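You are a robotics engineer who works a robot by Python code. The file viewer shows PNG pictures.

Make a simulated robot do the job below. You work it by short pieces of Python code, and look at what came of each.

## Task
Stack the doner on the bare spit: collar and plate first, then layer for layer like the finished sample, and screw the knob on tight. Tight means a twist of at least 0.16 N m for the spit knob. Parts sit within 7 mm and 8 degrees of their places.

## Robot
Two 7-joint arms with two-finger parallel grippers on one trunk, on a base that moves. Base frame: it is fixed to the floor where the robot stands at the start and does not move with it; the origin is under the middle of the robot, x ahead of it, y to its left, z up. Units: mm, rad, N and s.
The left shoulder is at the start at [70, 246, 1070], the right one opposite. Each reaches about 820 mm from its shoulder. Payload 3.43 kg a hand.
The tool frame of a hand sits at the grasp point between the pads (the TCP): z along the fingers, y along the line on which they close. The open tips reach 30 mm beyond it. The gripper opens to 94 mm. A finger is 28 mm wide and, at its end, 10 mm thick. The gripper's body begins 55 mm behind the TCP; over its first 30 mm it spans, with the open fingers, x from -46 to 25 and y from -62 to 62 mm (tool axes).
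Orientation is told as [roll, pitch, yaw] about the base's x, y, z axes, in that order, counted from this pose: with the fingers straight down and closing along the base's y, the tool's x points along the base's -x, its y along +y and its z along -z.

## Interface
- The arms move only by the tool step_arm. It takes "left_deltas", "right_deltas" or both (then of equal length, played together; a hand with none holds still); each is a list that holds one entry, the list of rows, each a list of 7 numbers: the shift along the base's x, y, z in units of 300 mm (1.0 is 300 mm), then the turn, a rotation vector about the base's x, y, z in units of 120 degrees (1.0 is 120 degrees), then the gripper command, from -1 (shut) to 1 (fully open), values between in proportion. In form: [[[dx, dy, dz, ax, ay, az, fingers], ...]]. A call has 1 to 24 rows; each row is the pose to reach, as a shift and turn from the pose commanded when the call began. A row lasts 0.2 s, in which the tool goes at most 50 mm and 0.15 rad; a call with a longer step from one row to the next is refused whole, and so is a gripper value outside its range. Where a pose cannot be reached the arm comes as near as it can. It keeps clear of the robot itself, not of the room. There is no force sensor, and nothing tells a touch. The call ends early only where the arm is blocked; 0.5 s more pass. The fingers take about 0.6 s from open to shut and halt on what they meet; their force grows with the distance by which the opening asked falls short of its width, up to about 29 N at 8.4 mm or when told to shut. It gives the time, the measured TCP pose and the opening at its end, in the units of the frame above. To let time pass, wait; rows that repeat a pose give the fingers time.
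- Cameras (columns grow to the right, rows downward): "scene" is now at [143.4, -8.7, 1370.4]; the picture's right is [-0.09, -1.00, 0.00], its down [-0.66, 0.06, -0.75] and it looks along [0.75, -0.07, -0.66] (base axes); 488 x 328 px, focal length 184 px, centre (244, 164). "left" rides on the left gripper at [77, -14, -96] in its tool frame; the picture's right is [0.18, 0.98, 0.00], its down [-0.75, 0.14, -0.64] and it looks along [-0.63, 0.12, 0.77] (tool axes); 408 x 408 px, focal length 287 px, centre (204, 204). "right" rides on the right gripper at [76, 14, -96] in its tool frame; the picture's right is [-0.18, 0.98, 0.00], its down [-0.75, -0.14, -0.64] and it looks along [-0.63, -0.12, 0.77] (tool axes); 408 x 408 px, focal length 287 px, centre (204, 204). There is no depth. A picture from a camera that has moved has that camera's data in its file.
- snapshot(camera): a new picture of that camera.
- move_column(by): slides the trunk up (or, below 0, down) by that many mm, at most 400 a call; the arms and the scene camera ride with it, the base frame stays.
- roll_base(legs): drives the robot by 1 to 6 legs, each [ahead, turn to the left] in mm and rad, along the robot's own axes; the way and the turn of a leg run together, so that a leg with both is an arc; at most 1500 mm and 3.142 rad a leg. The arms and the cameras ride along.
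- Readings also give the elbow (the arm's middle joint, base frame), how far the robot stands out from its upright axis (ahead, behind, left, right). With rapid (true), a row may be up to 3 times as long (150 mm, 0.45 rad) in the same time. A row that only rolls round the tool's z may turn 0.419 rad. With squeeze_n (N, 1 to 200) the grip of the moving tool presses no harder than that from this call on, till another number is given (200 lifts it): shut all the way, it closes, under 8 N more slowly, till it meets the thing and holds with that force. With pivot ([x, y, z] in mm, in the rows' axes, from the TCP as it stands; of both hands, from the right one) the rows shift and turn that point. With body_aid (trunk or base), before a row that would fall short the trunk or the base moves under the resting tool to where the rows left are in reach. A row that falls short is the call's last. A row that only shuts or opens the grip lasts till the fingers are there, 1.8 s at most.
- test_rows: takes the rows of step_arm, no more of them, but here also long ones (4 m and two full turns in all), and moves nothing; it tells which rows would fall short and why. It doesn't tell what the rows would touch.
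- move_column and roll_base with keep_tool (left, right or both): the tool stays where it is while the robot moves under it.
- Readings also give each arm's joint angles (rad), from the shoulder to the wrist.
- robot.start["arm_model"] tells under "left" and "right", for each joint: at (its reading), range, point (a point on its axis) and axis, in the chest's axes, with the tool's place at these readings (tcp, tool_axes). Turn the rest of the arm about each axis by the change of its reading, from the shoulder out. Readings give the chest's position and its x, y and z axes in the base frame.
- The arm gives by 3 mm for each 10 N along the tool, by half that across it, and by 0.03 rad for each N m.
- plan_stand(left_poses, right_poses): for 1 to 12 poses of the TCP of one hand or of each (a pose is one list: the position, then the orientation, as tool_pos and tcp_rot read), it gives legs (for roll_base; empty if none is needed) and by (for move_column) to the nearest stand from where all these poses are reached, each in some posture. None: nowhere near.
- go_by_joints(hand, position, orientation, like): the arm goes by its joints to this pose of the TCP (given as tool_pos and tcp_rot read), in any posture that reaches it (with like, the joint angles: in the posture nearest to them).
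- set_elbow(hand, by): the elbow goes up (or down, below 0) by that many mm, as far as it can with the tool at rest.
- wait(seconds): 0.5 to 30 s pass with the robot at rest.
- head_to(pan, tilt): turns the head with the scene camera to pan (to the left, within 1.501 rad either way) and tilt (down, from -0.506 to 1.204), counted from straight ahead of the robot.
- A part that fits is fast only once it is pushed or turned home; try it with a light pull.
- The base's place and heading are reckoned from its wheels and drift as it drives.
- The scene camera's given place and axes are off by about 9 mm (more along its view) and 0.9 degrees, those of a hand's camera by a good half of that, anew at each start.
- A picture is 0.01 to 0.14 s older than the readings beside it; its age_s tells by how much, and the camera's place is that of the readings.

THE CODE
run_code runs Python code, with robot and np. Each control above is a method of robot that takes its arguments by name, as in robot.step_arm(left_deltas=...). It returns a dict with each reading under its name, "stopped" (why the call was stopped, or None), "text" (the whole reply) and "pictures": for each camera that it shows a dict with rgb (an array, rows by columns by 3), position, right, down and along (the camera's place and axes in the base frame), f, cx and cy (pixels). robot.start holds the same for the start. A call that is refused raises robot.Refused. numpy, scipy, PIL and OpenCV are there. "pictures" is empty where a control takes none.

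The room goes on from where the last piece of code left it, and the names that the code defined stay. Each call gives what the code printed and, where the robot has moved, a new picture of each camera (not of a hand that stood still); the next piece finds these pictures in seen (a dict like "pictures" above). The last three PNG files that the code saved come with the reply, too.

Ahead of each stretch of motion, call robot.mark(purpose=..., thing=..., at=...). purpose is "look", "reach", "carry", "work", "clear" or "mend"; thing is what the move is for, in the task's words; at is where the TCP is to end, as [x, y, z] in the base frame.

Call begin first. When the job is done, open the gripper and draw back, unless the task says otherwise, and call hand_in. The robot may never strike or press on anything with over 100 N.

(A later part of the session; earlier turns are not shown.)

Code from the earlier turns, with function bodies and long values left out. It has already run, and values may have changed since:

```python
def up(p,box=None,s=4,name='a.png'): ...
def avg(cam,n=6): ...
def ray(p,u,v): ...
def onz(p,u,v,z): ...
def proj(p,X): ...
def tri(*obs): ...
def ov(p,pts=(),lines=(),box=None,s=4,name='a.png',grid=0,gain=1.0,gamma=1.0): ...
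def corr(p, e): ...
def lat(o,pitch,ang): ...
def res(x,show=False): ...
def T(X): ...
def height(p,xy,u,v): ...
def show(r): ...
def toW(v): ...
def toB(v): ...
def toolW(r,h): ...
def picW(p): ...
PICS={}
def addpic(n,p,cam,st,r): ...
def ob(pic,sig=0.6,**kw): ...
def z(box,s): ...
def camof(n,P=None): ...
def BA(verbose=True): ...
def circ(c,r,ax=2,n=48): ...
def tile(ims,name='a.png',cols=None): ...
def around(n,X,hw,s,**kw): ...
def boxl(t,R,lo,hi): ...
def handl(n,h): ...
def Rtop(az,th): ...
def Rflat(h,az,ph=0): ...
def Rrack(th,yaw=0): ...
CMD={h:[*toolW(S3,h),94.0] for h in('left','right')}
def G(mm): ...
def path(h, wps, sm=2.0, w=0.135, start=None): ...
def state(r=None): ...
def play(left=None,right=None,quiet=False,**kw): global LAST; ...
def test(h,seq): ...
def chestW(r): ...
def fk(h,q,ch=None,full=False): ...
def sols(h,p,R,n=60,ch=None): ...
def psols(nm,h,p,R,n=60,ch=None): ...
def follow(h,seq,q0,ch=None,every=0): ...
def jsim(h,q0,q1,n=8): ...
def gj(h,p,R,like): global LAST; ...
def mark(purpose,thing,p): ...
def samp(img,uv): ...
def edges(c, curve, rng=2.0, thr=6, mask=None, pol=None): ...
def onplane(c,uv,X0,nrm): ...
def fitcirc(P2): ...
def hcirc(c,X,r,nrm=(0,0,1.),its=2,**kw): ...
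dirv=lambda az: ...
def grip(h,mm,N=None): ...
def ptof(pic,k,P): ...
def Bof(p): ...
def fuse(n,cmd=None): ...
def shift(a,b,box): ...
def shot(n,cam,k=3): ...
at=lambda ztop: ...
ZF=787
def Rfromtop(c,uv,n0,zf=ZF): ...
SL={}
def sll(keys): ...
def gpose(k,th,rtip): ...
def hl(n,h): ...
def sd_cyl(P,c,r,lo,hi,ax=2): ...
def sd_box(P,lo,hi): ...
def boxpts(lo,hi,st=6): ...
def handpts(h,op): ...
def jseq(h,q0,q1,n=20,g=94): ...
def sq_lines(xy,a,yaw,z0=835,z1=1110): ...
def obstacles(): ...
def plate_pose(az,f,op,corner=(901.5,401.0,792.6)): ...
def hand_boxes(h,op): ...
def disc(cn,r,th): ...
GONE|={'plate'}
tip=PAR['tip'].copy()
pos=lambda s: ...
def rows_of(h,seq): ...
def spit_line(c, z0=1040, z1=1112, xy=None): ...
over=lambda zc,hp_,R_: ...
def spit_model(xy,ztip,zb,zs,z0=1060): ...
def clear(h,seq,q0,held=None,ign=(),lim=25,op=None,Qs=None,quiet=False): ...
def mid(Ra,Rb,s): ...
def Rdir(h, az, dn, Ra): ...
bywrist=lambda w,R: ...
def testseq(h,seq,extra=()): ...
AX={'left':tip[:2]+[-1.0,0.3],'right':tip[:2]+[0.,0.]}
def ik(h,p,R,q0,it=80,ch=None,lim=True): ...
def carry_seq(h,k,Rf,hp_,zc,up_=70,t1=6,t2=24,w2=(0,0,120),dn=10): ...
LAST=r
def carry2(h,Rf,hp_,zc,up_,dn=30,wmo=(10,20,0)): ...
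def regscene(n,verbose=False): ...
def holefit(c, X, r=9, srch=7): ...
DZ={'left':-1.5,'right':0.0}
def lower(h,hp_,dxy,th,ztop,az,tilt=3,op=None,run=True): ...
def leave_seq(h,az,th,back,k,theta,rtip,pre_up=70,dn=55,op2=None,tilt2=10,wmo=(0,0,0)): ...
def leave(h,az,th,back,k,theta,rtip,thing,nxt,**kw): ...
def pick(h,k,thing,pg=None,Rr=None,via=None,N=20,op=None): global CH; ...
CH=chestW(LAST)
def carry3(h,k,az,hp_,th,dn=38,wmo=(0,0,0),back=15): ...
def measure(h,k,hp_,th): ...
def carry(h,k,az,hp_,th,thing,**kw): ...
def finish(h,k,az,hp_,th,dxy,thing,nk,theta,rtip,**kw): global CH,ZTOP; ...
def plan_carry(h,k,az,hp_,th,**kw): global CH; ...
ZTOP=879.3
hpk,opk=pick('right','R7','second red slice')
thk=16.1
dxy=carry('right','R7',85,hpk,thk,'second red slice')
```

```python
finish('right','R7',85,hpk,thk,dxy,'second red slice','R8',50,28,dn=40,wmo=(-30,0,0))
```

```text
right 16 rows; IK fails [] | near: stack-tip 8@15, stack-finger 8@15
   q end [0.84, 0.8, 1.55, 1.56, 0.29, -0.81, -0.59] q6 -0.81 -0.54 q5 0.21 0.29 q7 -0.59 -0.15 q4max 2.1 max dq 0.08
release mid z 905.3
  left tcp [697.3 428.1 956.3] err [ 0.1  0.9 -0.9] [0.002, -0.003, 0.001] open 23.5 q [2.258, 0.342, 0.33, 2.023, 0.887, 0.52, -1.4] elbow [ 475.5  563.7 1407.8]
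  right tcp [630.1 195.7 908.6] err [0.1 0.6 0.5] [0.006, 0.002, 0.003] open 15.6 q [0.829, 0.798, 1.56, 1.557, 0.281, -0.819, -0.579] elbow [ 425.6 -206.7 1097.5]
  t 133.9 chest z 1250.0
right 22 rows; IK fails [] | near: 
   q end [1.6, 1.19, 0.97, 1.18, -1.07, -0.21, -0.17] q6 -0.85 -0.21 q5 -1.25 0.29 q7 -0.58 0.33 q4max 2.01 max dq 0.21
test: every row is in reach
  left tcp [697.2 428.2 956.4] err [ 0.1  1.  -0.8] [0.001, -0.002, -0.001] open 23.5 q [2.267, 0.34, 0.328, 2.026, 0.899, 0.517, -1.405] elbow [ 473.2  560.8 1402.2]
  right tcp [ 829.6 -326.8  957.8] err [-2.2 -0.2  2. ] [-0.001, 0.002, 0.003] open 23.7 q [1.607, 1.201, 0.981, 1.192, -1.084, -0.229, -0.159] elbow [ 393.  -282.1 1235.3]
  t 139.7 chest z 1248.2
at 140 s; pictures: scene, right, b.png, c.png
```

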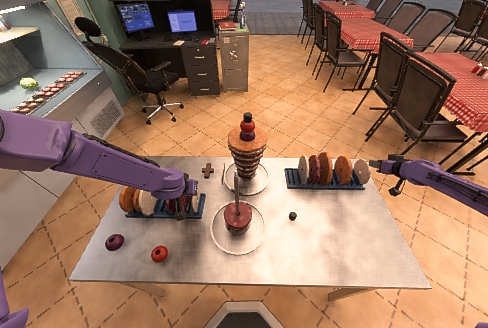

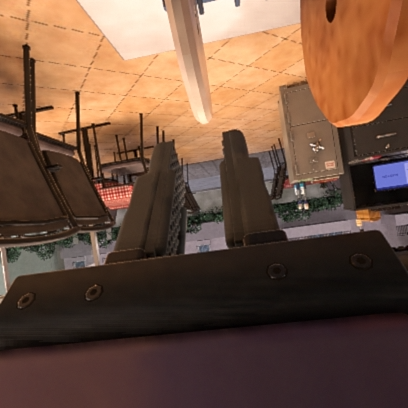

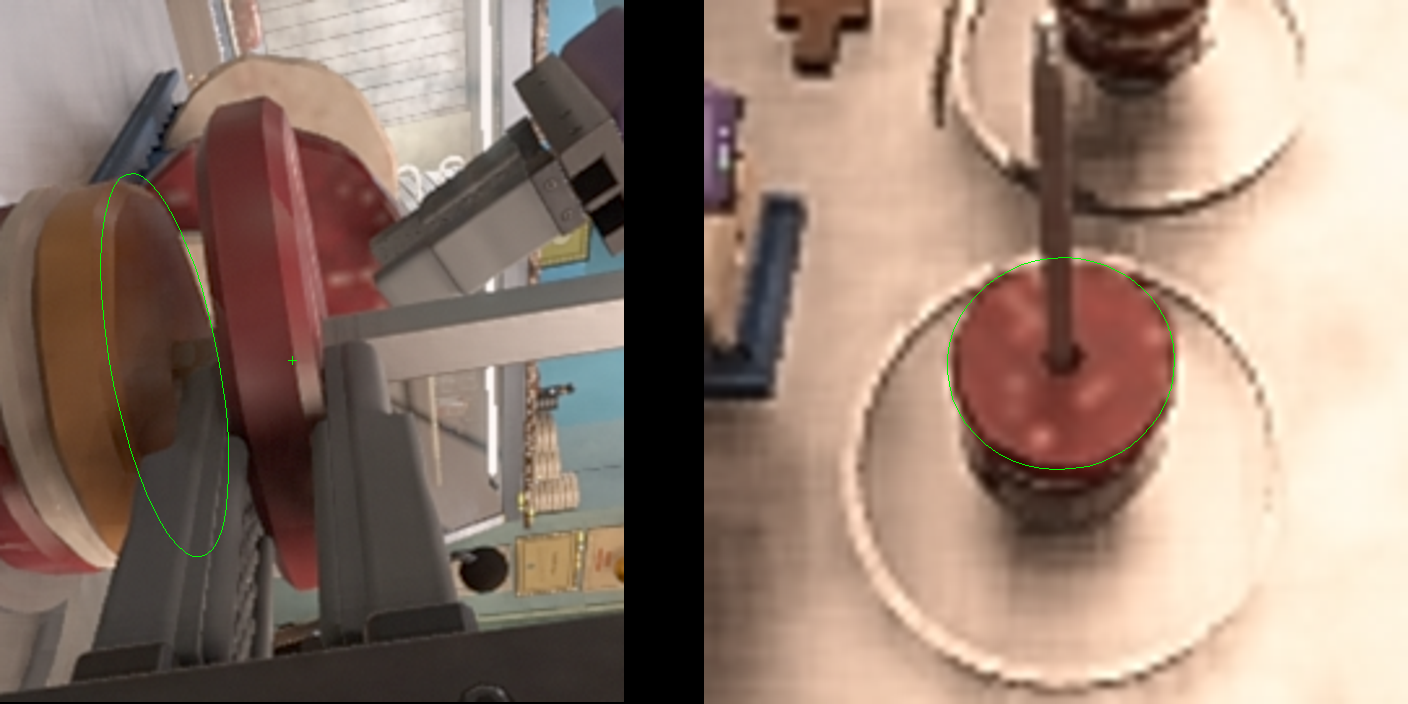

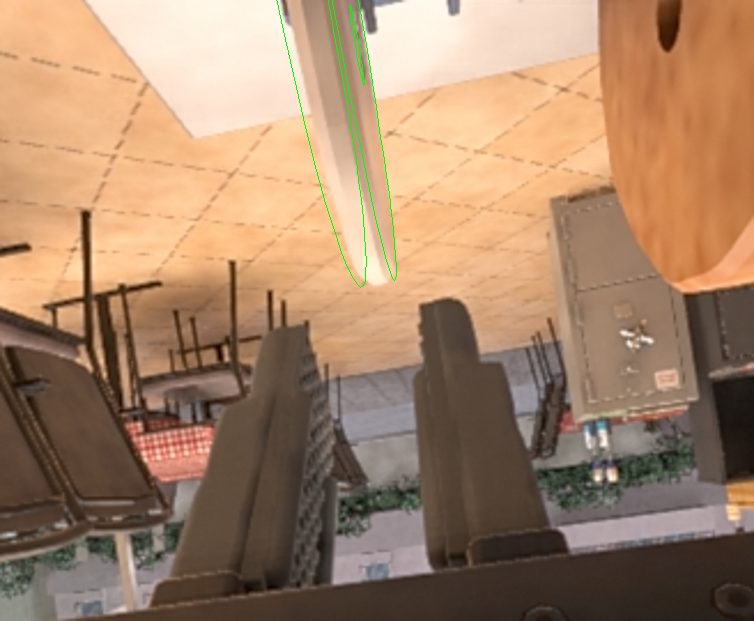

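```python
hpk,opk=pick('left','L1','second white slice')
thk=10
dxy=carry('left','L1',-77,hpk,thk,'second white slice')
```

```text
left 6 rows; IK fails [] | near: L2-body 7@5, L2-finger 10@5
   q end [2.02, 0.36, 0.38, 1.91, 0.64, 0.58, -1.28] q6 0.52 0.58 q5 0.64 0.88 q7 -1.39 -1.28 q4max 2.01 max dq 0.08
test: every row is in reach
  left tcp [695.5 428.1 887.4] err [-1.7  0.8  0.2] [0.002, -0.002, -0.0] open 9.9 q [2.026, 0.361, 0.368, 1.913, 0.634, 0.581, -1.264] elbow [ 502.   565.3 1345.8]
  right tcp [ 829.4 -327.1  958. ] err [-2.4 -0.5  2.2] [-0.001, 0.002, 0.003] open 23.7 q [1.607, 1.199, 0.981, 1.19, -1.084, -0.23, -0.161] elbow [ 393.  -282.1 1235.3]
  t 142.4 chest z 1248.2
in hand [-0.7 -0.2 54.5] opening 9.9
wmo (0, 0, 0)
left 17 rows; IK fails [] | near: spit-held 10@12, L2-body 11@0, L2-finger 17@0
   q end [2.16, 1.07, 0.66, 2.19, 1.03, -0.67, -0.76] q6 -0.67 0.57 q5 0.62 1.03 q7 -1.34 -0.76 q4max 2.2 max dq 0.15
test: every row is in reach
  left tcp [ 617.1  300.  1167.6] err [-2.1 -1.8  0.1] [0.004, 0.001, 0.001] open 9.6 q [2.143, 1.087, 0.679, 2.199, 1.005, -0.66, -0.756] elbow [ 381.   717.8 1313.8]
  right tcp [ 829.7 -327.1  957.8] err [-2.1 -0.5  2. ] [0.0, 0.004, 0.004] open 23.7 q [1.597, 1.197, 0.988, 1.187, -1.075, -0.225, -0.171] elbow [ 392.6 -282.7 1237.6]
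  t 146.5 chest z 1249.3
  reg 9 [ 0.  -0.5 -1.1]
  hole grid [-2.1 -1.1] edge [-2.3 -1. ] r 8.4 n 44 score 7.8
  hole [-2.3 -1. ] hand err [-1.1 -1.4  0.1] spit t -0.6 -> shift [2. 0.] tilt 0.22
at 147 s; pictures: scene, left, a.png
```

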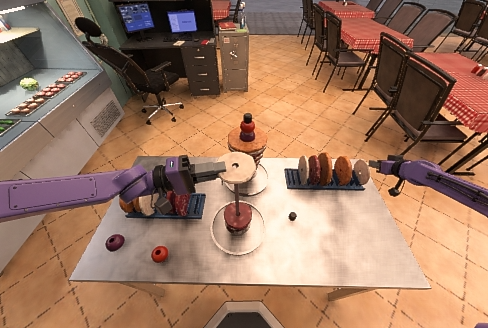

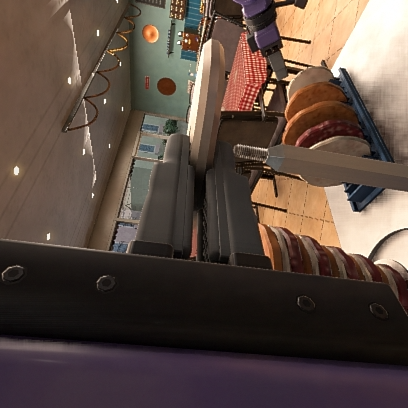

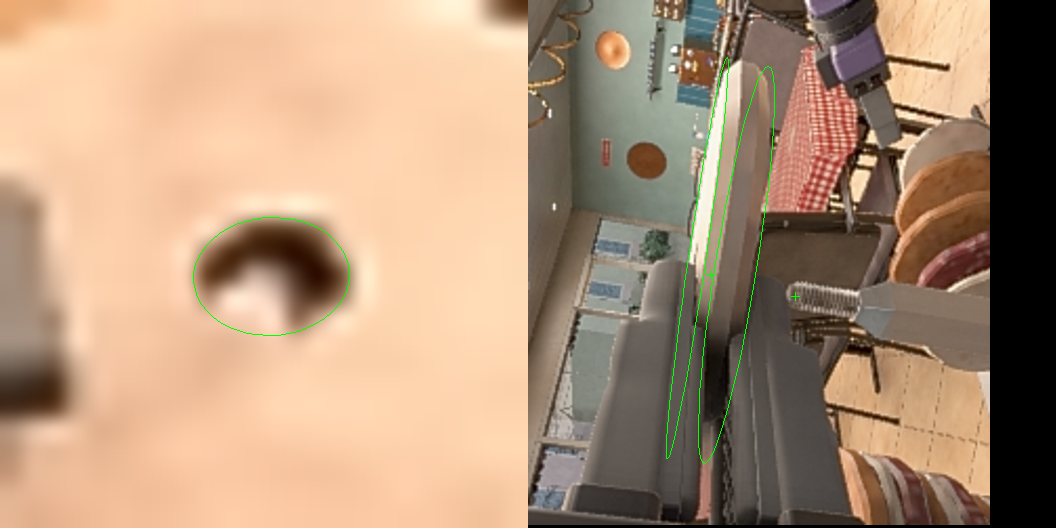

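```python
finish('left','L1',-77,hpk,thk,dxy,'second white slice','L6',35,24,dn=45,wmo=(0,0,15))
```

```text
left 15 rows; IK fails [] | near: stack-finger 7@14, stack-tip 10@14
   q end [1.41, 0.78, 0.78, 1.7, 1.17, -0.98, -1.1] q6 -0.98 -0.67 q5 1.01 1.17 q7 -1.1 -0.75 q4max 2.19 max dq 0.09
release mid z 919.8
  left tcp [621.5 301.3 922.6] err [ 0.3 -0.4 -0.1] [-0.002, 0.003, -0.004] open 9.6 q [1.422, 0.778, 0.77, 1.705, 1.176, -0.983, -1.096] elbow [ 459.3  662.  1195.7]
  right tcp [ 829.5 -327.3  957.8] err [-2.3 -0.7  2. ] [0.001, 0.001, 0.005] open 23.7 q [1.607, 1.199, 0.981, 1.19, -1.084, -0.23, -0.161] elbow [ 391.6 -285.  1236.7]
  t 150.4 chest z 1247.9
left 19 rows; IK fails [] | near: L5-finger 13@18
   q end [2.46, 0.82, -0.13, 1.91, 0.4, 0.17, -1.34] q6 -1.01 0.17 q5 0.4 1.17 q7 -1.34 -0.97 q4max 2.19 max dq 0.22
test: every row is in reach
  left tcp [692.1 658.1 955.1] err [-1.5  0.8  1.4] [0.001, 0.002, 0.002] open 28.7 q [2.461, 0.834, -0.127, 1.909, 0.435, 0.18, -1.381] elbow [ 383.7  686.8 1378.7]
  right tcp [ 829.7 -327.   957.7] err [-2.1 -0.4  1.9] [-0.001, -0.0, 0.003] open 23.7 q [1.592, 1.196, 0.991, 1.185, -1.073, -0.225, -0.175] elbow [ 392.7 -280.  1238. ]
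  t 155.1 chest z 1250.2
at 155 s; pictures: scene, left, b.png, c.png
```

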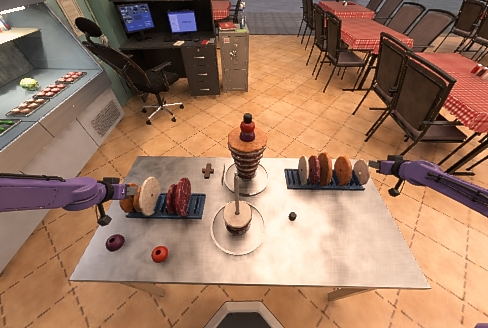

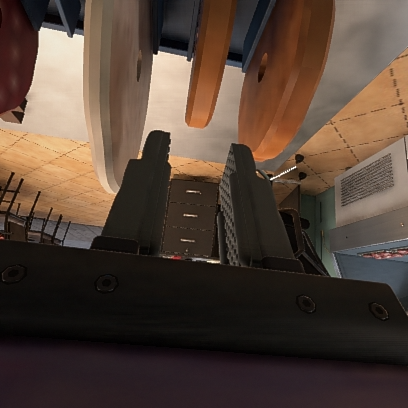

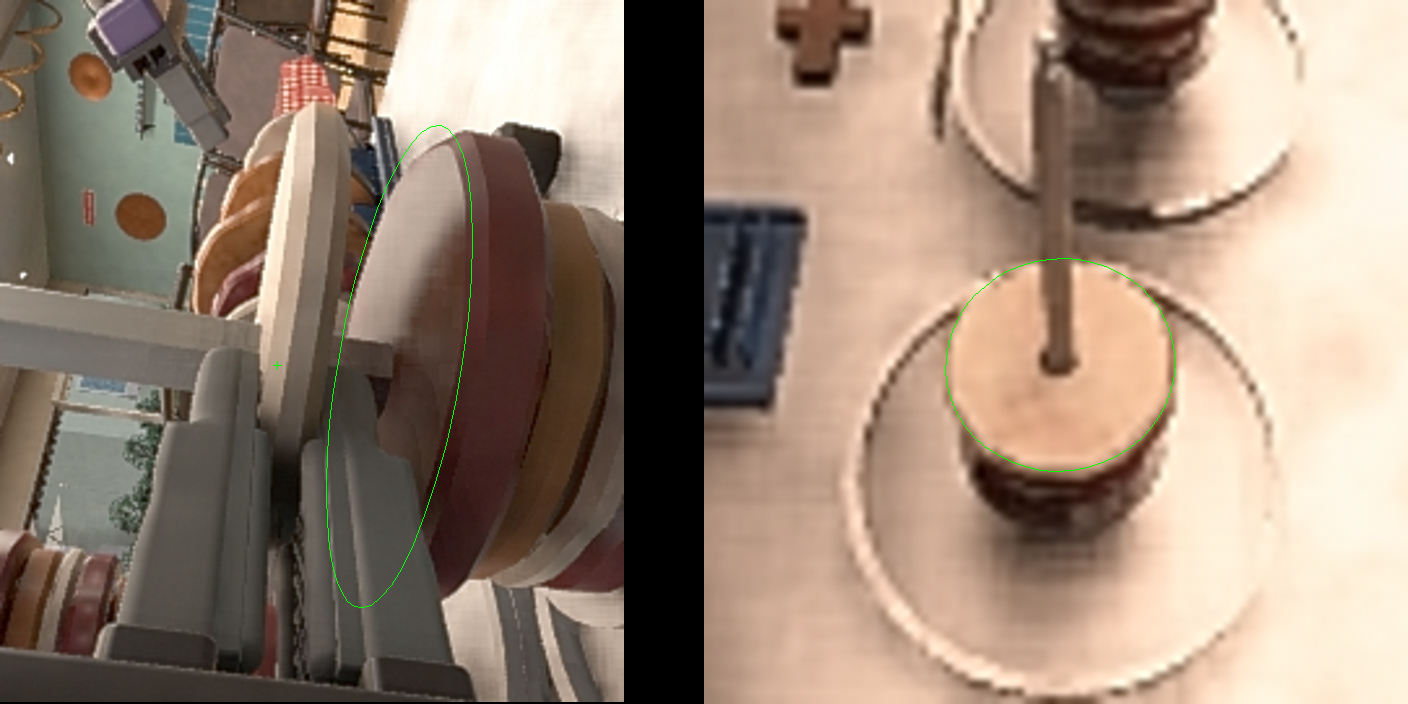

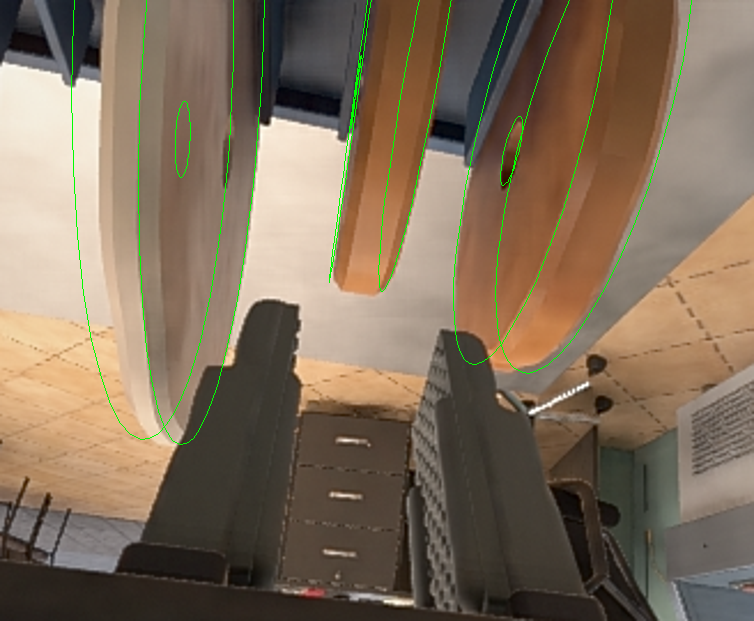

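```python
def carry3(h,k,az,hp_,th,dn=38,wmo=(0,0,0),back=15,ex=0):
    p0,Rr,_=CMD[h]; s=1 if h=='left' else -1; Rf_=Rflat(h,az); d=SL[k]; zc=tip[2]+20+th/2
    tops=[SL[j]['c'][2]+SL[j]['R'] for j in SL if j not in GONE and j[0]==k[0] and -10<s*(d['c'][1]-SL[j]['c'][1])<100]
    up_=max(max(tops+[0])+20-ZF,72)
    pf=np.r_[AX[h],zc]-Rf_@hp_; p1=p0+[0,0,45]; p2=p0+[-back*(up_>80),0,up_]
    w1=p2-190*Rr[:,2]; wf=pf-190*Rf_[:,2]; Rm=Rdir(h,az*.5,dn-ex*.5,mid(Rr,Rf_,.5)); wm=(w1+wf)/2; wm[2]=max(w1[2],wf[2],(w1[2]+wf[2])/2+30)
    R2=Rdir(h,az*.85,6-ex*.2,mid(Rr,Rf_,.85)); w2=wf*.85+wm*.15; w2[2]=wf[2]+38
    return path(h,[(p0+[0,0,25],None,None,22),(p1,),(p2,),(bywrist(wm+np.array(wmo)*[1,s,1]+[0,0,ex*.5],Rm),Rm),(bywrist(w2+[0,s*(22+ex*.5),0],R2),R2),(pf,Rf_,None,25)],w=.145)
def plan_carry(h,k,az,hp_,th,**kw):
    global CH
    CH=chestW(LAST); held=disc(hp_,SL[k]['R']+2,th); W_=[(0,0,0),(-20,20,0),(-40,40,0),(-60,55,0),(-80,70,0),(-90,90,10)]; i=0; ex=0
    for it in range(10):
        seq=carry3(h,k,az,hp_,th,wmo=W_[i],ex=ex,**kw)
        Q=clear(h,seq,LAST[h+'_joint angles'],held=held,lim=45,op=th,ign=('rackL','rackR','table'),quiet=True); b=clear.best
        a1=min([v[0] for kk,v in b.items() if kk[0]=='sample']+[99])>33; a2=min([v[0] for kk,v in b.items() if kk[1]=='held' and kk[0]!='sample']+[99])>14
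        if a1 and a2: break
        if not a1: i=min(i+1,5)
        if not a2: ex=min(ex+10,40)
    print('wmo',W_[i],ex); Q=clear(h,seq,LAST[h+'_joint angles'],held=held,lim=18,op=th,ign=('rackL','rackR','table'))
    worst=min([v[0] for kk,v in clear.best.items() if v[1]>0]+[99]); good=worst>9 and not clear.bad
    low=(np.r_[seq[-1][0][:2],ZTOP+25],seq[-1][1],0)
    return seq,good and testseq(h,seq,[low])
hpk,opk=pick('left','L6','second orange slice')
thk=16.1
dxy=carry('left','L6',-77,hpk,thk,'second orange slice')
```

```text
left 6 rows; IK fails [] | near: L5-body 6@5, L7-finger 7@4, L5-finger 11@1
   q end [2.13, 0.99, 0.13, 1.78, 0.28, 0.27, -1.42] q6 0.19 0.27 q5 0.28 0.42 q7 -1.42 -1.39 q4max 1.89 max dq 0.09
test: every row is in reach
  left tcp [693.5 659.1 882.9] err [-0.   1.8 -0.8] [0.002, 0.002, 0.005] open 16.0 q [2.129, 0.981, 0.126, 1.773, 0.262, 0.267, -1.393] elbow [ 398.7  708.4 1311.9]
  right tcp [ 829.7 -326.9  957.8] err [-2.1 -0.3  2. ] [-0.001, 0.004, 0.002] open 23.7 q [1.593, 1.197, 0.99, 1.185, -1.073, -0.225, -0.173] elbow [ 392.7 -280.  1238. ]
  t 157.5 chest z 1250.1
in hand [-0.  -0.9 53.7] opening 16.0
wmo (0, 0, 0) 0
left 20 rows; IK fails [] | near: L5-body 11@0, L7-finger 14@0, L5-finger 18@0
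   q end [2.29, 0.98, 0.51, 2.19, 1.21, -0.77, -0.83] q6 -0.77 0.26 q5 0.27 1.21 q7 -1.39 -0.83 q4max 2.21 max dq 0.16
test: every row is in reach
  left tcp [ 616.2  302.2 1171.9] err [-3.8  1.   1.3] [-0.002, 0.002, 0.002] open 16.0 q [2.299, 0.995, 0.506, 2.206, 1.199, -0.764, -0.833] elbow [ 384.5  707.2 1344.2]
  right tcp [ 829.8 -327.   957.8] err [-2.  -0.3  2. ] [-0.001, 0.004, 0.002] open 23.7 q [1.597, 1.197, 0.988, 1.187, -1.075, -0.225, -0.171] elbow [ 392.7 -280.  1238. ]
  t 162.2 chest z 1250.2
  reg 9 [ 0.  -0.3 -1.1]
  hole grid [-3.   1.4] edge [-3.   1.4] r 8.2 n 41 score 8.1
  hole [-3.   1.4] hand err [-3.1  1.1  0.8] spit t -0.2 -> shift [ 1.6 -1.2] tilt 0.09
at 162 s; pictures: scene, left, a.png
```

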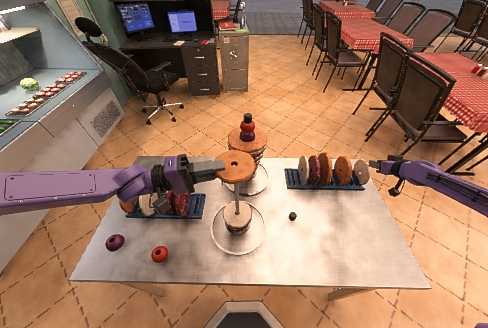

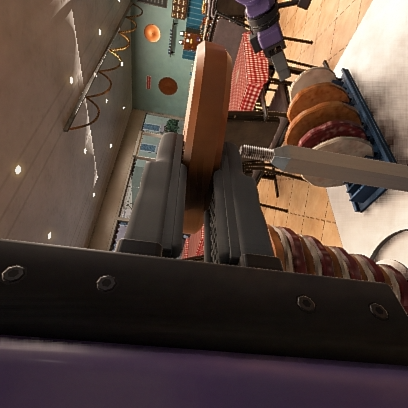

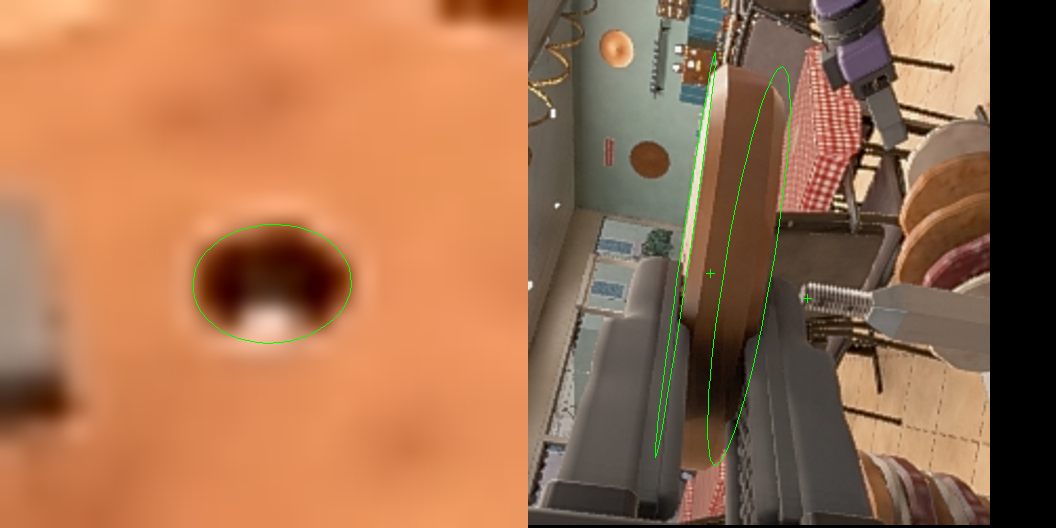

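```python
finish('left','L6',-77,hpk,thk,np.array([1.1,-0.9]),'second orange slice','L3',35,28,dn=45,wmo=(0,0,15))
```

```text
left 15 rows; IK fails [] | near: stack-finger 7@14, stack-tip 10@14, spit-tip 14@14
   q end [1.54, 0.71, 0.64, 1.73, 1.33, -1.04, -1.14] q6 -1.04 -0.77 q5 1.21 1.33 q7 -1.14 -0.84 q4max 2.19 max dq 0.09
release mid z 932.9
  left tcp [621.1 299.9 934.6] err [-0.  -0.3 -1.1] [0.0, 0.001, 0.0] open 16.0 q [1.546, 0.724, 0.637, 1.745, 1.319, -1.035, -1.136] elbow [ 473.9  653.8 1218.1]
  right tcp [ 829.3 -327.   958.3] err [-2.5 -0.3  2.5] [0.0, 0.004, 0.005] open 23.7 q [1.613, 1.201, 0.977, 1.192, -1.086, -0.23, -0.155] elbow [ 391.2 -283.8 1236.4]
  t 165.5 chest z 1247.5
left 19 rows; IK fails [] | near: L2-tip 13@18, spit-tip 16@0
   q end [2.31, 0.84, 0.28, 2.11, 0.56, 0.65, -1.65] q6 -1.07 0.65 q5 0.56 1.32 q7 -1.7 -1.06 q4max 2.26 max dq 0.24
test: every row is in reach
  left tcp [688.8 522.4 964.8] err [-1.3  3.1 -1.2] [0.001, 0.002, 0.001] open 28.9 q [2.285, 0.867, 0.297, 2.11, 0.541, 0.668, -1.663] elbow [ 407.9  687.4 1357.1]
  right tcp [ 829.8 -326.9  958. ] err [-2.  -0.3  2.2] [0.0, 0.003, 0.004] open 23.7 q [1.59, 1.196, 0.991, 1.183, -1.07, -0.223, -0.178] elbow [ 395.2 -282.4 1236.1]
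  t 170.4 chest z 1251.3
at 170 s; pictures: scene, left, b.png, c.png
```

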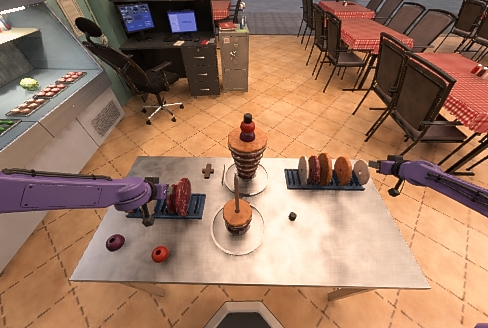

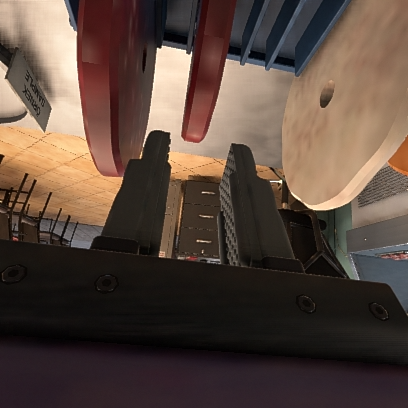

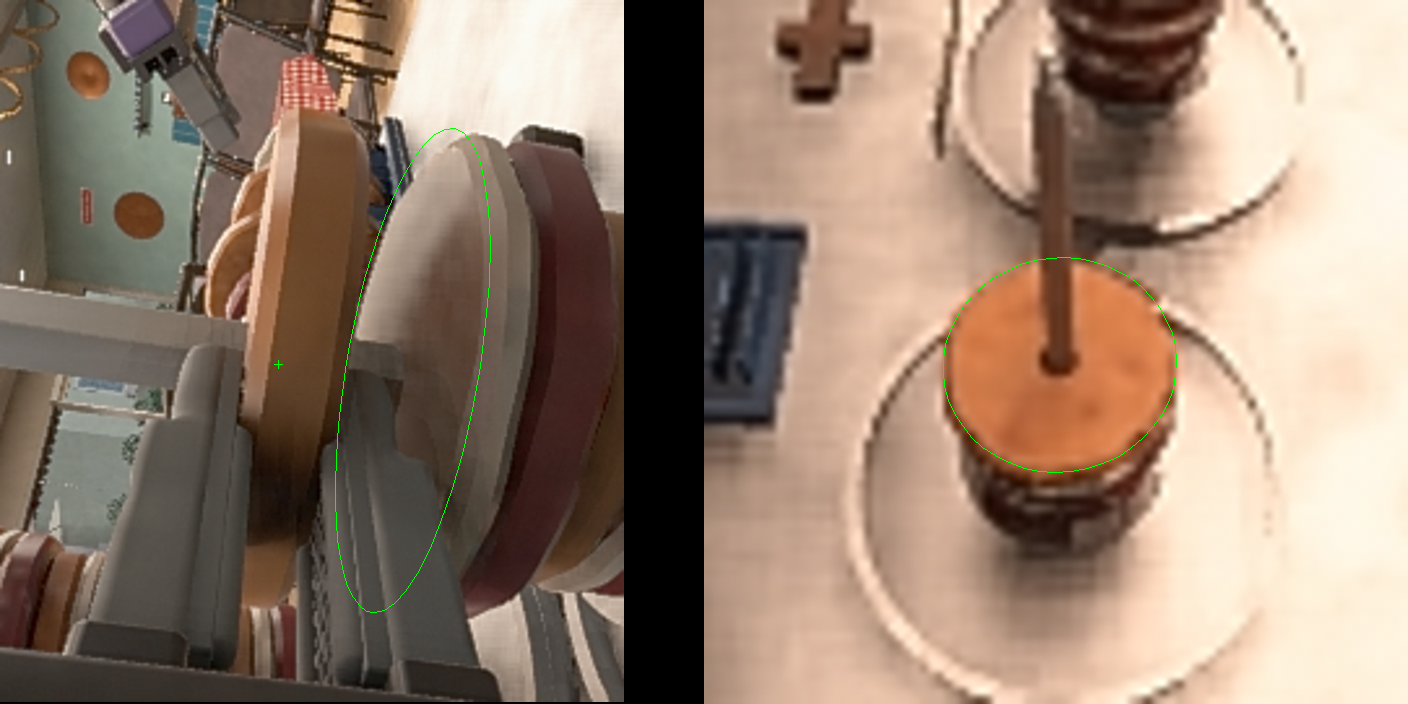

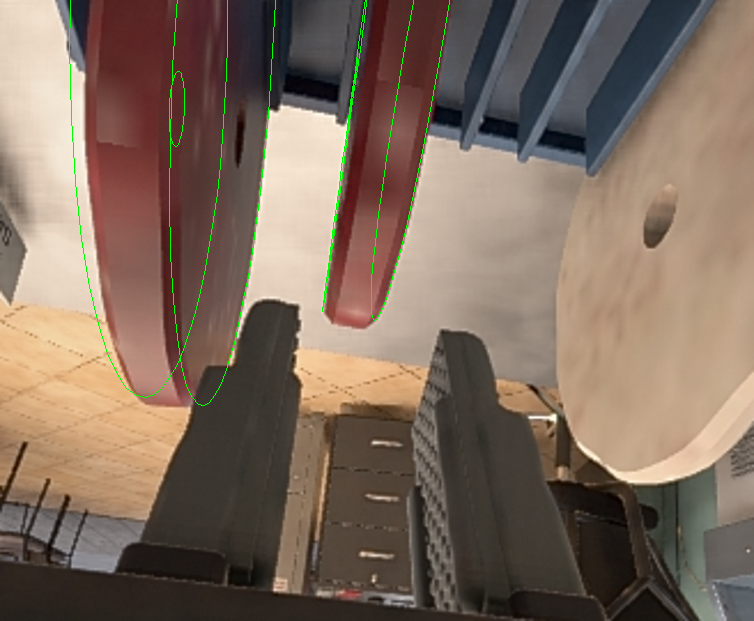

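```python
def measure(h,k,hp_,th):
    n=h[0].upper()+'h_'+k; shot(n,h,2); shot('Ah_'+k,'scene',8); cs=regscene('Ah_'+k); t,R=PICS[n]['tool'][h]
    X=t+R@hp_+[0,0,th/2+DZ[h]]; H=holefit(cs,X); sl=spit_line(cs,max(ZTOP+20,960),1040) if ZTOP<960 else (-.3,)
    err=t-CMD[h][0]; dxy=np.array(-(H[:2]-tip[:2]-[0.2,-.3])+0.8*err[:2])
    print('  hole',H[:2]-tip[:2],'hand err',err,'spit t',round(sl[0],1),'-> shift',dxy,'tilt',np.round(np.degrees(np.arccos(abs(R[2,1]))),2))
    tile([around(cs,H,12,22,lines=[circ(H,9)],gamma=.9),ov(camof(n),[tip,t+R@hp_],[circ(t+R@hp_+[0,0,s_*th/2],SL[k]['R']) for s_ in(-1,1)],box=(110,0,330,260),s=2.1,name=None,gamma=.7)])
    return dxy
hpk,opk=pick('left','L3','third red slice',N=24)
thk=16.1
dxy=carry('left','L3',-80,hpk,thk,'third red slice')
```

```text
left 6 rows; IK fails [] | near: L2-finger 8@2
   q end [1.98, 0.86, 0.43, 1.99, 0.3, 0.69, -1.51] q6 0.67 0.69 q5 0.3 0.52 q7 -1.65 -1.51 q4max 2.1 max dq 0.09
test: every row is in reach
  left tcp [689.1 521.1 896.1] err [-0.9  1.8  0.1] [0.002, 0.002, 0.002] open 19.8 q [1.988, 0.867, 0.422, 1.99, 0.312, 0.688, -1.527] elbow [ 432.1  686.7 1304.6]
  right tcp [ 829.6 -326.9  957.9] err [-2.2 -0.3  2.1] [0.0, 0.003, 0.004] open 23.7 q [1.597, 1.197, 0.988, 1.185, -1.073, -0.225, -0.171] elbow [ 392.9 -281.3 1239.2]
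  t 172.9 chest z 1250.1
in hand [-0.4 -1.3 58.7] opening 19.8
wmo (0, 0, 0) 10
left 20 rows; IK fails [18, 19] | near: L2-finger 15@0, spit-held 18@15
   q end [0.48, 1.03, 2.54, 2.15, 2.22, 0.73, -2.97] q6 0.16 0.73 q5 0.33 2.46 q7 -2.97 -1.53 q4max 2.25 max dq 0.65
Traceback (most recent call last):
  File "code89", line 11, in <module>
    dxy=carry('left','L3',-80,hpk,thk,'third red slice')
  File "code78", line 26, in carry
    seq,good=plan_carry(h,k,az,hp_,th,**kw); assert good
                                                    ^^^^
AssertionError
at 173 s; pictures: scene, left
```

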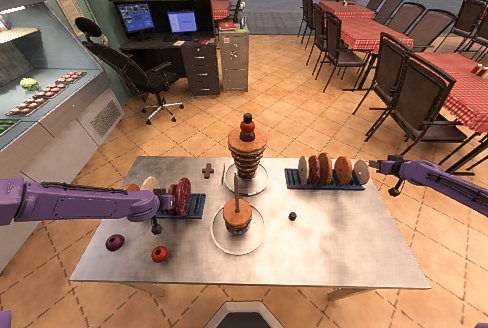

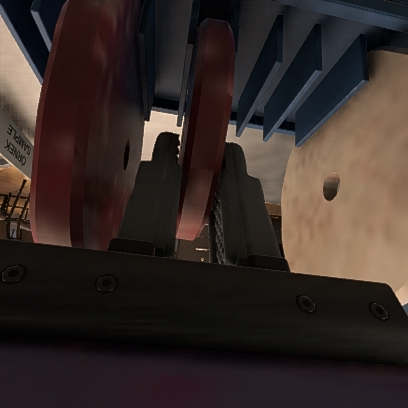

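```python
p,Rr,_=CMD['left']; pg=gpose('L3',35,35)[0]
mark('mend','third red slice',pg)
play(left=[(p,Rr,29)],quiet=True,squeeze_n=200); play(left=path('left',[(pg,None,29,8)],sm=1.0),quiet=True); r=grip('left',0,26)
shot('L_L3','left',2); t,R=PICS['L_L3']['tool']['left']; hpk=R.T@(SL['L3']['c']-t); print(hpk); hpk[1]=0
def qok(Q): return Q[:,6].min()>-2.55 and Q[:,6].max()<2.55 and np.abs(Q[:,4]).max()<2.7 and np.abs(np.diff(Q,axis=0)).max()<0.33 and not clear.bad
def plan_carry(h,k,az,hp_,th,**kw):
    global CH
    CH=chestW(LAST); held=disc(hp_,SL[k]['R']+2,th); W_=[(0,0,0),(-20,20,0),(-40,40,0),(-60,55,0),(-80,70,0),(-90,90,10)]
    for dn in(38,46,54,62,30):
        i=0; ex=0
        for it in range(10):
            seq=carry3(h,k,az,hp_,th,wmo=W_[i],ex=ex,dn=dn+ex*.5,**kw)
            Q=clear(h,seq,LAST[h+'_joint angles'],held=held,lim=45,op=th,ign=('rackL','rackR','table'),quiet=True); b=clear.best
            a1=min([v[0] for kk,v in b.items() if kk[0]=='sample']+[99])>33; a2=min([v[0] for kk,v in b.items() if kk[1]=='held' and kk[0]!='sample']+[99])>14
            if a1 and a2: break
            if not a1: i=min(i+1,5)
            if not a2: ex=min(ex+12,72)
        print('dn',dn,'wmo',W_[i],ex,a1,a2,qok(Q))
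        if a1 and a2 and qok(Q): break
    Q=clear(h,seq,LAST[h+'_joint angles'],held=held,lim=18,op=th,ign=('rackL','rackR','table'))
    worst=min([v[0] for kk,v in clear.best.items() if v[1]>0]+[99]); good=worst>9 and qok(Q)
    low=(np.r_[seq[-1][0][:2],ZTOP+25],seq[-1][1],0)
    return seq,good and testseq(h,seq,[low])
seq,good=plan_carry('left','L3',-77,hpk,thk); print(good)
```

```text
left tcp [685.4 521.1 902.2] err [-0.6  1.8  0.5] [0.002, 0.002, 0.002] open 15.7 q [2.016, 0.878, 0.407, 2.014, 0.316, 0.695, -1.534] elbow [ 426.4  690.6 1307.8]
  right tcp [ 829.6 -327.   957.9] err [-2.2 -0.4  2.1] [0.0, 0.001, 0.002] open 23.7 q [1.597, 1.197, 0.988, 1.185, -1.073, -0.225, -0.171] elbow [ 392.9 -281.3 1239.2]
  t 175.6 chest z 1250.1
[-0.5 -1.1 65.7]
dn 38 wmo (0, 0, 0) 12 True True False
dn 46 wmo (0, 0, 0) 12 True True False
dn 54 wmo (0, 0, 0) 24 True True False
dn 62 wmo (0, 0, 0) 24 True True False
dn 30 wmo (0, 0, 0) 12 True True False
left 20 rows; IK fails [17, 18, 19] | near: L2-finger 15@0
   q end [0.45, 1.1, 2.54, 2.2, 2.29, 0.64, -2.97] q6 0.15 0.69 q5 0.33 2.5 q7 -2.97 -1.54 q4max 2.27 max dq 0.82
False
at 176 s; pictures: scene, left
```

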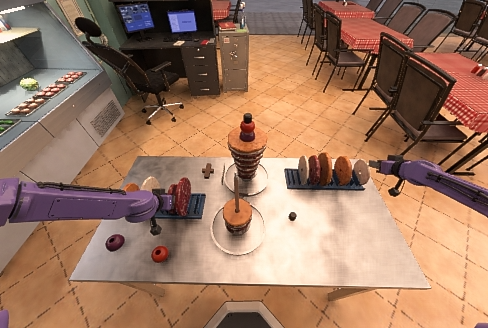

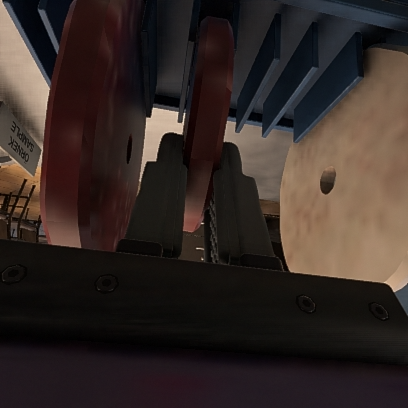

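```python
CH=chestW(LAST)
for dn in(5,12,18,24,38):
  for wmo in[(0,0,0),(25,-20,0),(-20,20,0)]:
    seq=carry3('left','L3',-77,hpk,thk,dn=dn,wmo=wmo); Q=clear('left',seq,LAST['left_joint angles'],held=disc(hpk,63,16),lim=45,op=16,ign=('rackL','table'),quiet=True)
    print(dn,wmo,qok(Q),Q[-1].round(2).tolist(),np.abs(np.diff(Q,axis=0)).max().round(2),{k:round(v[0]) for k,v in clear.best.items() if k[1]=='held'})
print(Q.round(2))
```

```text
5 (0, 0, 0) False [1.89, 1.23, 0.98, 2.2, 0.65, -0.59, -0.5] 0.33 {('L2', np.str_('held')): 26, ('spit', np.str_('held')): 21}
5 (25, -20, 0) True [1.87, 1.24, 1.0, 2.2, 0.63, -0.58, -0.49] 0.29 {('L2', np.str_('held')): 25, ('spit', np.str_('held')): 21}
5 (-20, 20, 0) False [1.99, 1.2, 0.86, 2.2, 0.75, -0.61, -0.57] 0.44 {('L2', np.str_('held')): 26, ('spit', np.str_('held')): 21}
12 (0, 0, 0) True [2.2, 1.11, 0.62, 2.2, 0.97, -0.69, -0.7] 0.25 {('L2', np.str_('held')): 25, ('spit', np.str_('held')): 20}
12 (25, -20, 0) True [2.13, 1.15, 0.71, 2.2, 0.89, -0.66, -0.65] 0.24 {('L2', np.str_('held')): 24, ('spit', np.str_('held')): 20}
12 (-20, 20, 0) True [2.32, 1.02, 0.48, 2.2, 1.14, -0.78, -0.78] 0.25 {('L2', np.str_('held')): 26, ('spit', np.str_('held')): 19}
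18 (0, 0, 0) True [2.33, 1.01, 0.46, 2.2, 1.17, -0.79, -0.79] 0.22 {('L2', np.str_('held')): 25, ('spit', np.str_('held')): 17}
18 (25, -20, 0) True [2.27, 1.06, 0.54, 2.2, 1.07, -0.74, -0.75] 0.21 {('L2', np.str_('held')): 24, ('spit', np.str_('held')): 17}
18 (-20, 20, 0) True [2.4, 0.93, 0.38, 2.2, 1.29, -0.87, -0.83] 0.28 {('L2', np.str_('held')): 26, ('spit', np.str_('held')): 16}
24 (0, 0, 0) True [2.4, 0.92, 0.38, 2.2, 1.29, -0.87, -0.83] 0.31 {('L2', np.str_('held')): 23, ('spit', np.str_('held')): 12}
24 (25, -20, 0) True [2.36, 0.98, 0.43, 2.2, 1.22, -0.82, -0.81] 0.24 {('L2', np.str_('held')): 22, ('spit', np.str_('held')): 13}
24 (-20, 20, 0) False [2.43, 0.87, 0.34, 2.2, 1.36, -0.92, -0.85] 0.38 {('L2', np.str_('held')): 24, ('spit', np.str_('held')): 12}
38 (0, 0, 0) False [0.45, 1.1, 2.54, 2.2, 2.29, 0.64, -2.97] 0.67 {('L2', np.str_('held')): 21, ('spit', np.str_('held')): 8}
38 (25, -20, 0) False [0.45, 1.1, 2.54, 2.2, 2.29, 0.64, -2.97] 0.63 {('L2', np.str_('held')): 20, ('spit', np.str_('held')): 8}
38 (-20, 20, 0) False [0.45, 1.1, 2.54, 2.2, 2.29, 0.64, -2.97] 0.85 {('L2', np.str_('held')): 22, ('spit', np.str_('held')): 8}
[[ 2.   0.9  0.4  2.   0.3  0.7 -1.5]
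 [ 2.1  0.9  0.4  2.1  0.4  0.7 -1.6]
 [ 2.3  0.9  0.3  2.1  0.5  0.7 -1.7]
 [ 2.5  0.9  0.2  2.2  0.7  0.7 -1.8]
 [ 2.7  0.8  0.1  2.2  0.9  0.7 -1.9]
 [ 2.8  0.8  0.1  2.3  1.1  0.6 -2. ]
 [ 2.8  0.9  0.1  2.3  1.2  0.6 -2. ]
 [ 2.8  1.   0.1  2.3  1.2  0.5 -2. ]
 [ 2.8  1.1  0.2  2.3  1.3  0.4 -2. ]
 [ 2.8  1.1  0.2  2.3  1.4  0.4 -2. ]
 [ 2.8  1.2  0.2  2.3  1.6  0.3 -2.1]
 [ 2.7  1.3  0.4  2.3  1.9  0.3 -2.4]
 [ 2.5  1.4  0.6  2.3  2.1  0.3 -2.6]
 [ 2.2  1.4  0.8  2.2  2.5  0.3 -2.9]
 [ 1.4  1.4  1.7  2.2  2.5  0.4 -3. ]
 [ 0.8  1.3  2.2  2.2  2.4  0.4 -3. ]
 [ 0.5  1.2  2.5  2.2  2.3  0.5 -3. ]
 [ 0.5  1.1  2.5  2.2  2.3  0.6 -3. ]
 [ 0.5  1.1  2.5  2.2  2.3  0.6 -3. ]]
at 176 s; pictures: none, as the robot has not moved
```

```python
def plan_carry(h,k,az,hp_,th,**kw):
    global CH
    CH=chestW(LAST); held=disc(hp_,SL[k]['R']+2,th); W_=[(0,0,0),(-20,20,0),(-40,40,0),(-60,55,0),(-80,70,0),(-90,90,10)]; cand=[]
    for dn in(8,14,22,30,38):
        i=0; ex=0
        for it in range(8):
            seq=carry3(h,k,az,hp_,th,wmo=W_[i],ex=ex,dn=dn+ex*.5,**kw)
            Q=clear(h,seq,LAST[h+'_joint angles'],held=held,lim=45,op=th,ign=('rackL','rackR','table'),quiet=True); b=clear.best
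            a1=min([v[0] for kk,v in b.items() if kk[0]=='sample']+[99])>33; a2=min([v[0] for kk,v in b.items() if kk[1]=='held' and kk[0]!='sample']+[99])>14
            if a1 and a2: break
            if not a1: i=min(i+1,5)
            if not a2: ex=min(ex+12,72)
        dq=np.abs(np.diff(Q,axis=0)).max(); cand.append((dq+.01*len(seq)+.001*ex+(0 if a1 and a2 and qok(Q) else 9),dn,i,ex,seq))
    print([(round(c_[0],2),*c_[1:4]) for c_ in cand]); seq=min(cand,key=lambda c_:c_[0])[4]
    Q=clear(h,seq,LAST[h+'_joint angles'],held=held,lim=18,op=th,ign=('rackL','rackR','table'))
    worst=min([v[0] for kk,v in clear.best.items() if v[1]>0]+[99]); good=worst>9 and qok(Q) and min(c_[0] for c_ in cand)<9
    low=(np.r_[seq[-1][0][:2],ZTOP+25],seq[-1][1],0)
    return seq,good and testseq(h,seq,[low])
dxy=carry('left','L3',-77,hpk,thk,'third red slice')
```

```text
[(np.float64(0.53), 8, 0, 0), (np.float64(0.43), 14, 0, 0), (np.float64(0.53), 22, 0, 12), (np.float64(10.03), 30, 0, 12), (np.float64(10.03), 38, 0, 12)]
left 21 rows; IK fails [] | near: L2-finger 15@0
   q end [2.25, 1.08, 0.56, 2.2, 1.05, -0.73, -0.74] q6 -0.73 0.69 q5 0.33 1.1 q7 -1.97 -0.74 q4max 2.28 max dq 0.22
test: every row is in reach
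  left tcp [ 617.9  313.6 1167.2] err [ 1.1  0.8 -3.4] [0.001, 0.001, 0.0] open 15.6 q [2.224, 1.105, 0.592, 2.201, 0.995, -0.707, -0.714] elbow [ 369.8  722.4 1320.4]
  right tcp [ 829.9 -326.9  957.8] err [-1.9 -0.3  2. ] [0.0, 0.001, 0.002] open 23.7 q [1.593, 1.196, 0.99, 1.185, -1.072, -0.225, -0.175] elbow [ 392.9 -281.3 1239.2]
  t 180.4 chest z 1251.4
  reg 9 [ 0.1 -0.4 -0.5]
  hole grid [-1.2  1.6] edge [-1.4  1.8] r 8.5 n 41 score 6.3
  hole [-1.4  1.8] hand err [ 0.3  0.3 -1.1] spit t -0.6 -> shift [ 1.9 -1.8] tilt 0.07
at 180 s; pictures: scene, left, a.png
```

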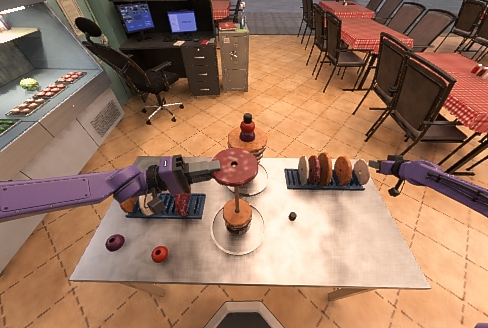

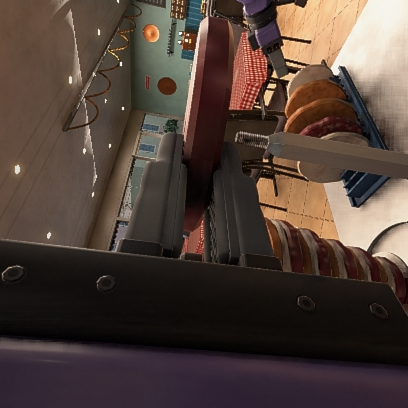

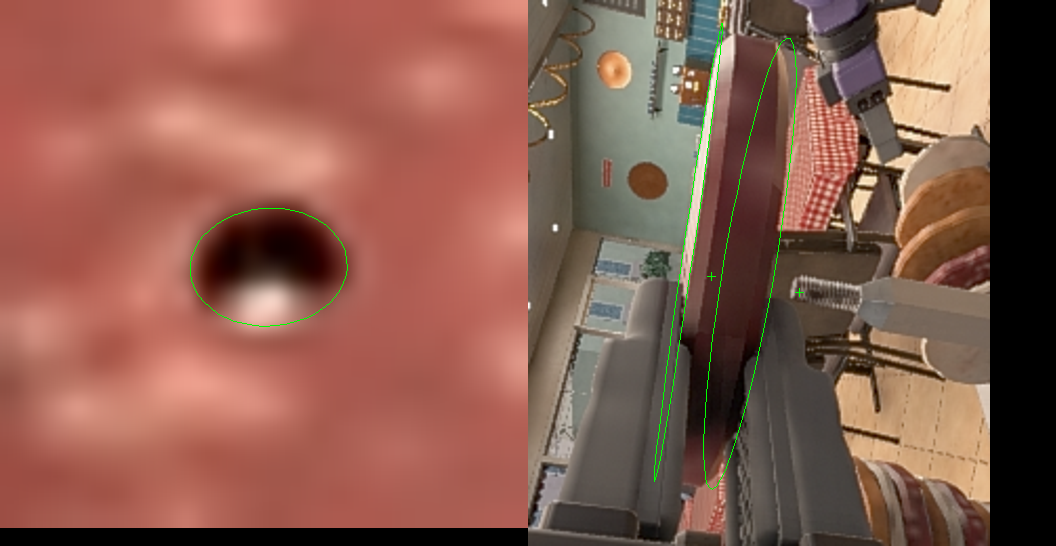

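```python
finish('left','L3',-77,hpk,thk,np.array([1.4,-1.8]),'third red slice','L7',35,35,dn=45,wmo=(0,0,15))
```

```text
left 15 rows; IK fails [] | near: stack-tip 10@14, stack-finger 11@14
   q end [1.52, 0.83, 0.72, 1.79, 1.18, -0.96, -1.09] q6 -0.96 -0.71 q5 1.0 1.18 q7 -1.09 -0.73 q4max 2.2 max dq 0.09
release mid z 948.5
  left tcp [619.1 311.8 952. ] err [0.9 0.9 0.1] [0.003, 0.003, 0.0] open 15.6 q [1.525, 0.836, 0.719, 1.792, 1.166, -0.958, -1.086] elbow [ 451.   676.5 1221.7]
  right tcp [ 829.9 -326.9  957.7] err [-1.9 -0.3  1.9] [-0.001, 0.005, 0.002] open 23.7 q [1.592, 1.196, 0.991, 1.183, -1.07, -0.223, -0.176] elbow [ 391.3 -285.3 1241.2]
  t 183.8 chest z 1252.4
left 18 rows; IK fails [] | near: 
   q end [2.55, 0.83, -0.25, 1.85, 0.4, 0.03, -1.3] q6 -0.99 0.03 q5 0.4 1.17 q7 -1.3 -0.9 q4max 2.17 max dq 0.22
test: every row is in reach
  left tcp [689.6 703.6 971.7] err [ 2.   0.3 -0. ] [-0.002, 0.004, -0.002] open 28.6 q [2.546, 0.82, -0.26, 1.838, 0.421, 0.005, -1.3] elbow [ 373.3  685.5 1393.6]
  right tcp [ 829.7 -327.   957.8] err [-2.1 -0.4  2. ] [-0.001, 0.005, 0.002] open 23.7 q [1.597, 1.197, 0.988, 1.185, -1.073, -0.225, -0.173] elbow [ 391.7 -281.5 1237.4]
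  t 189.3 chest z 1249.6
at 189 s; pictures: scene, left, b.png, c.png
```

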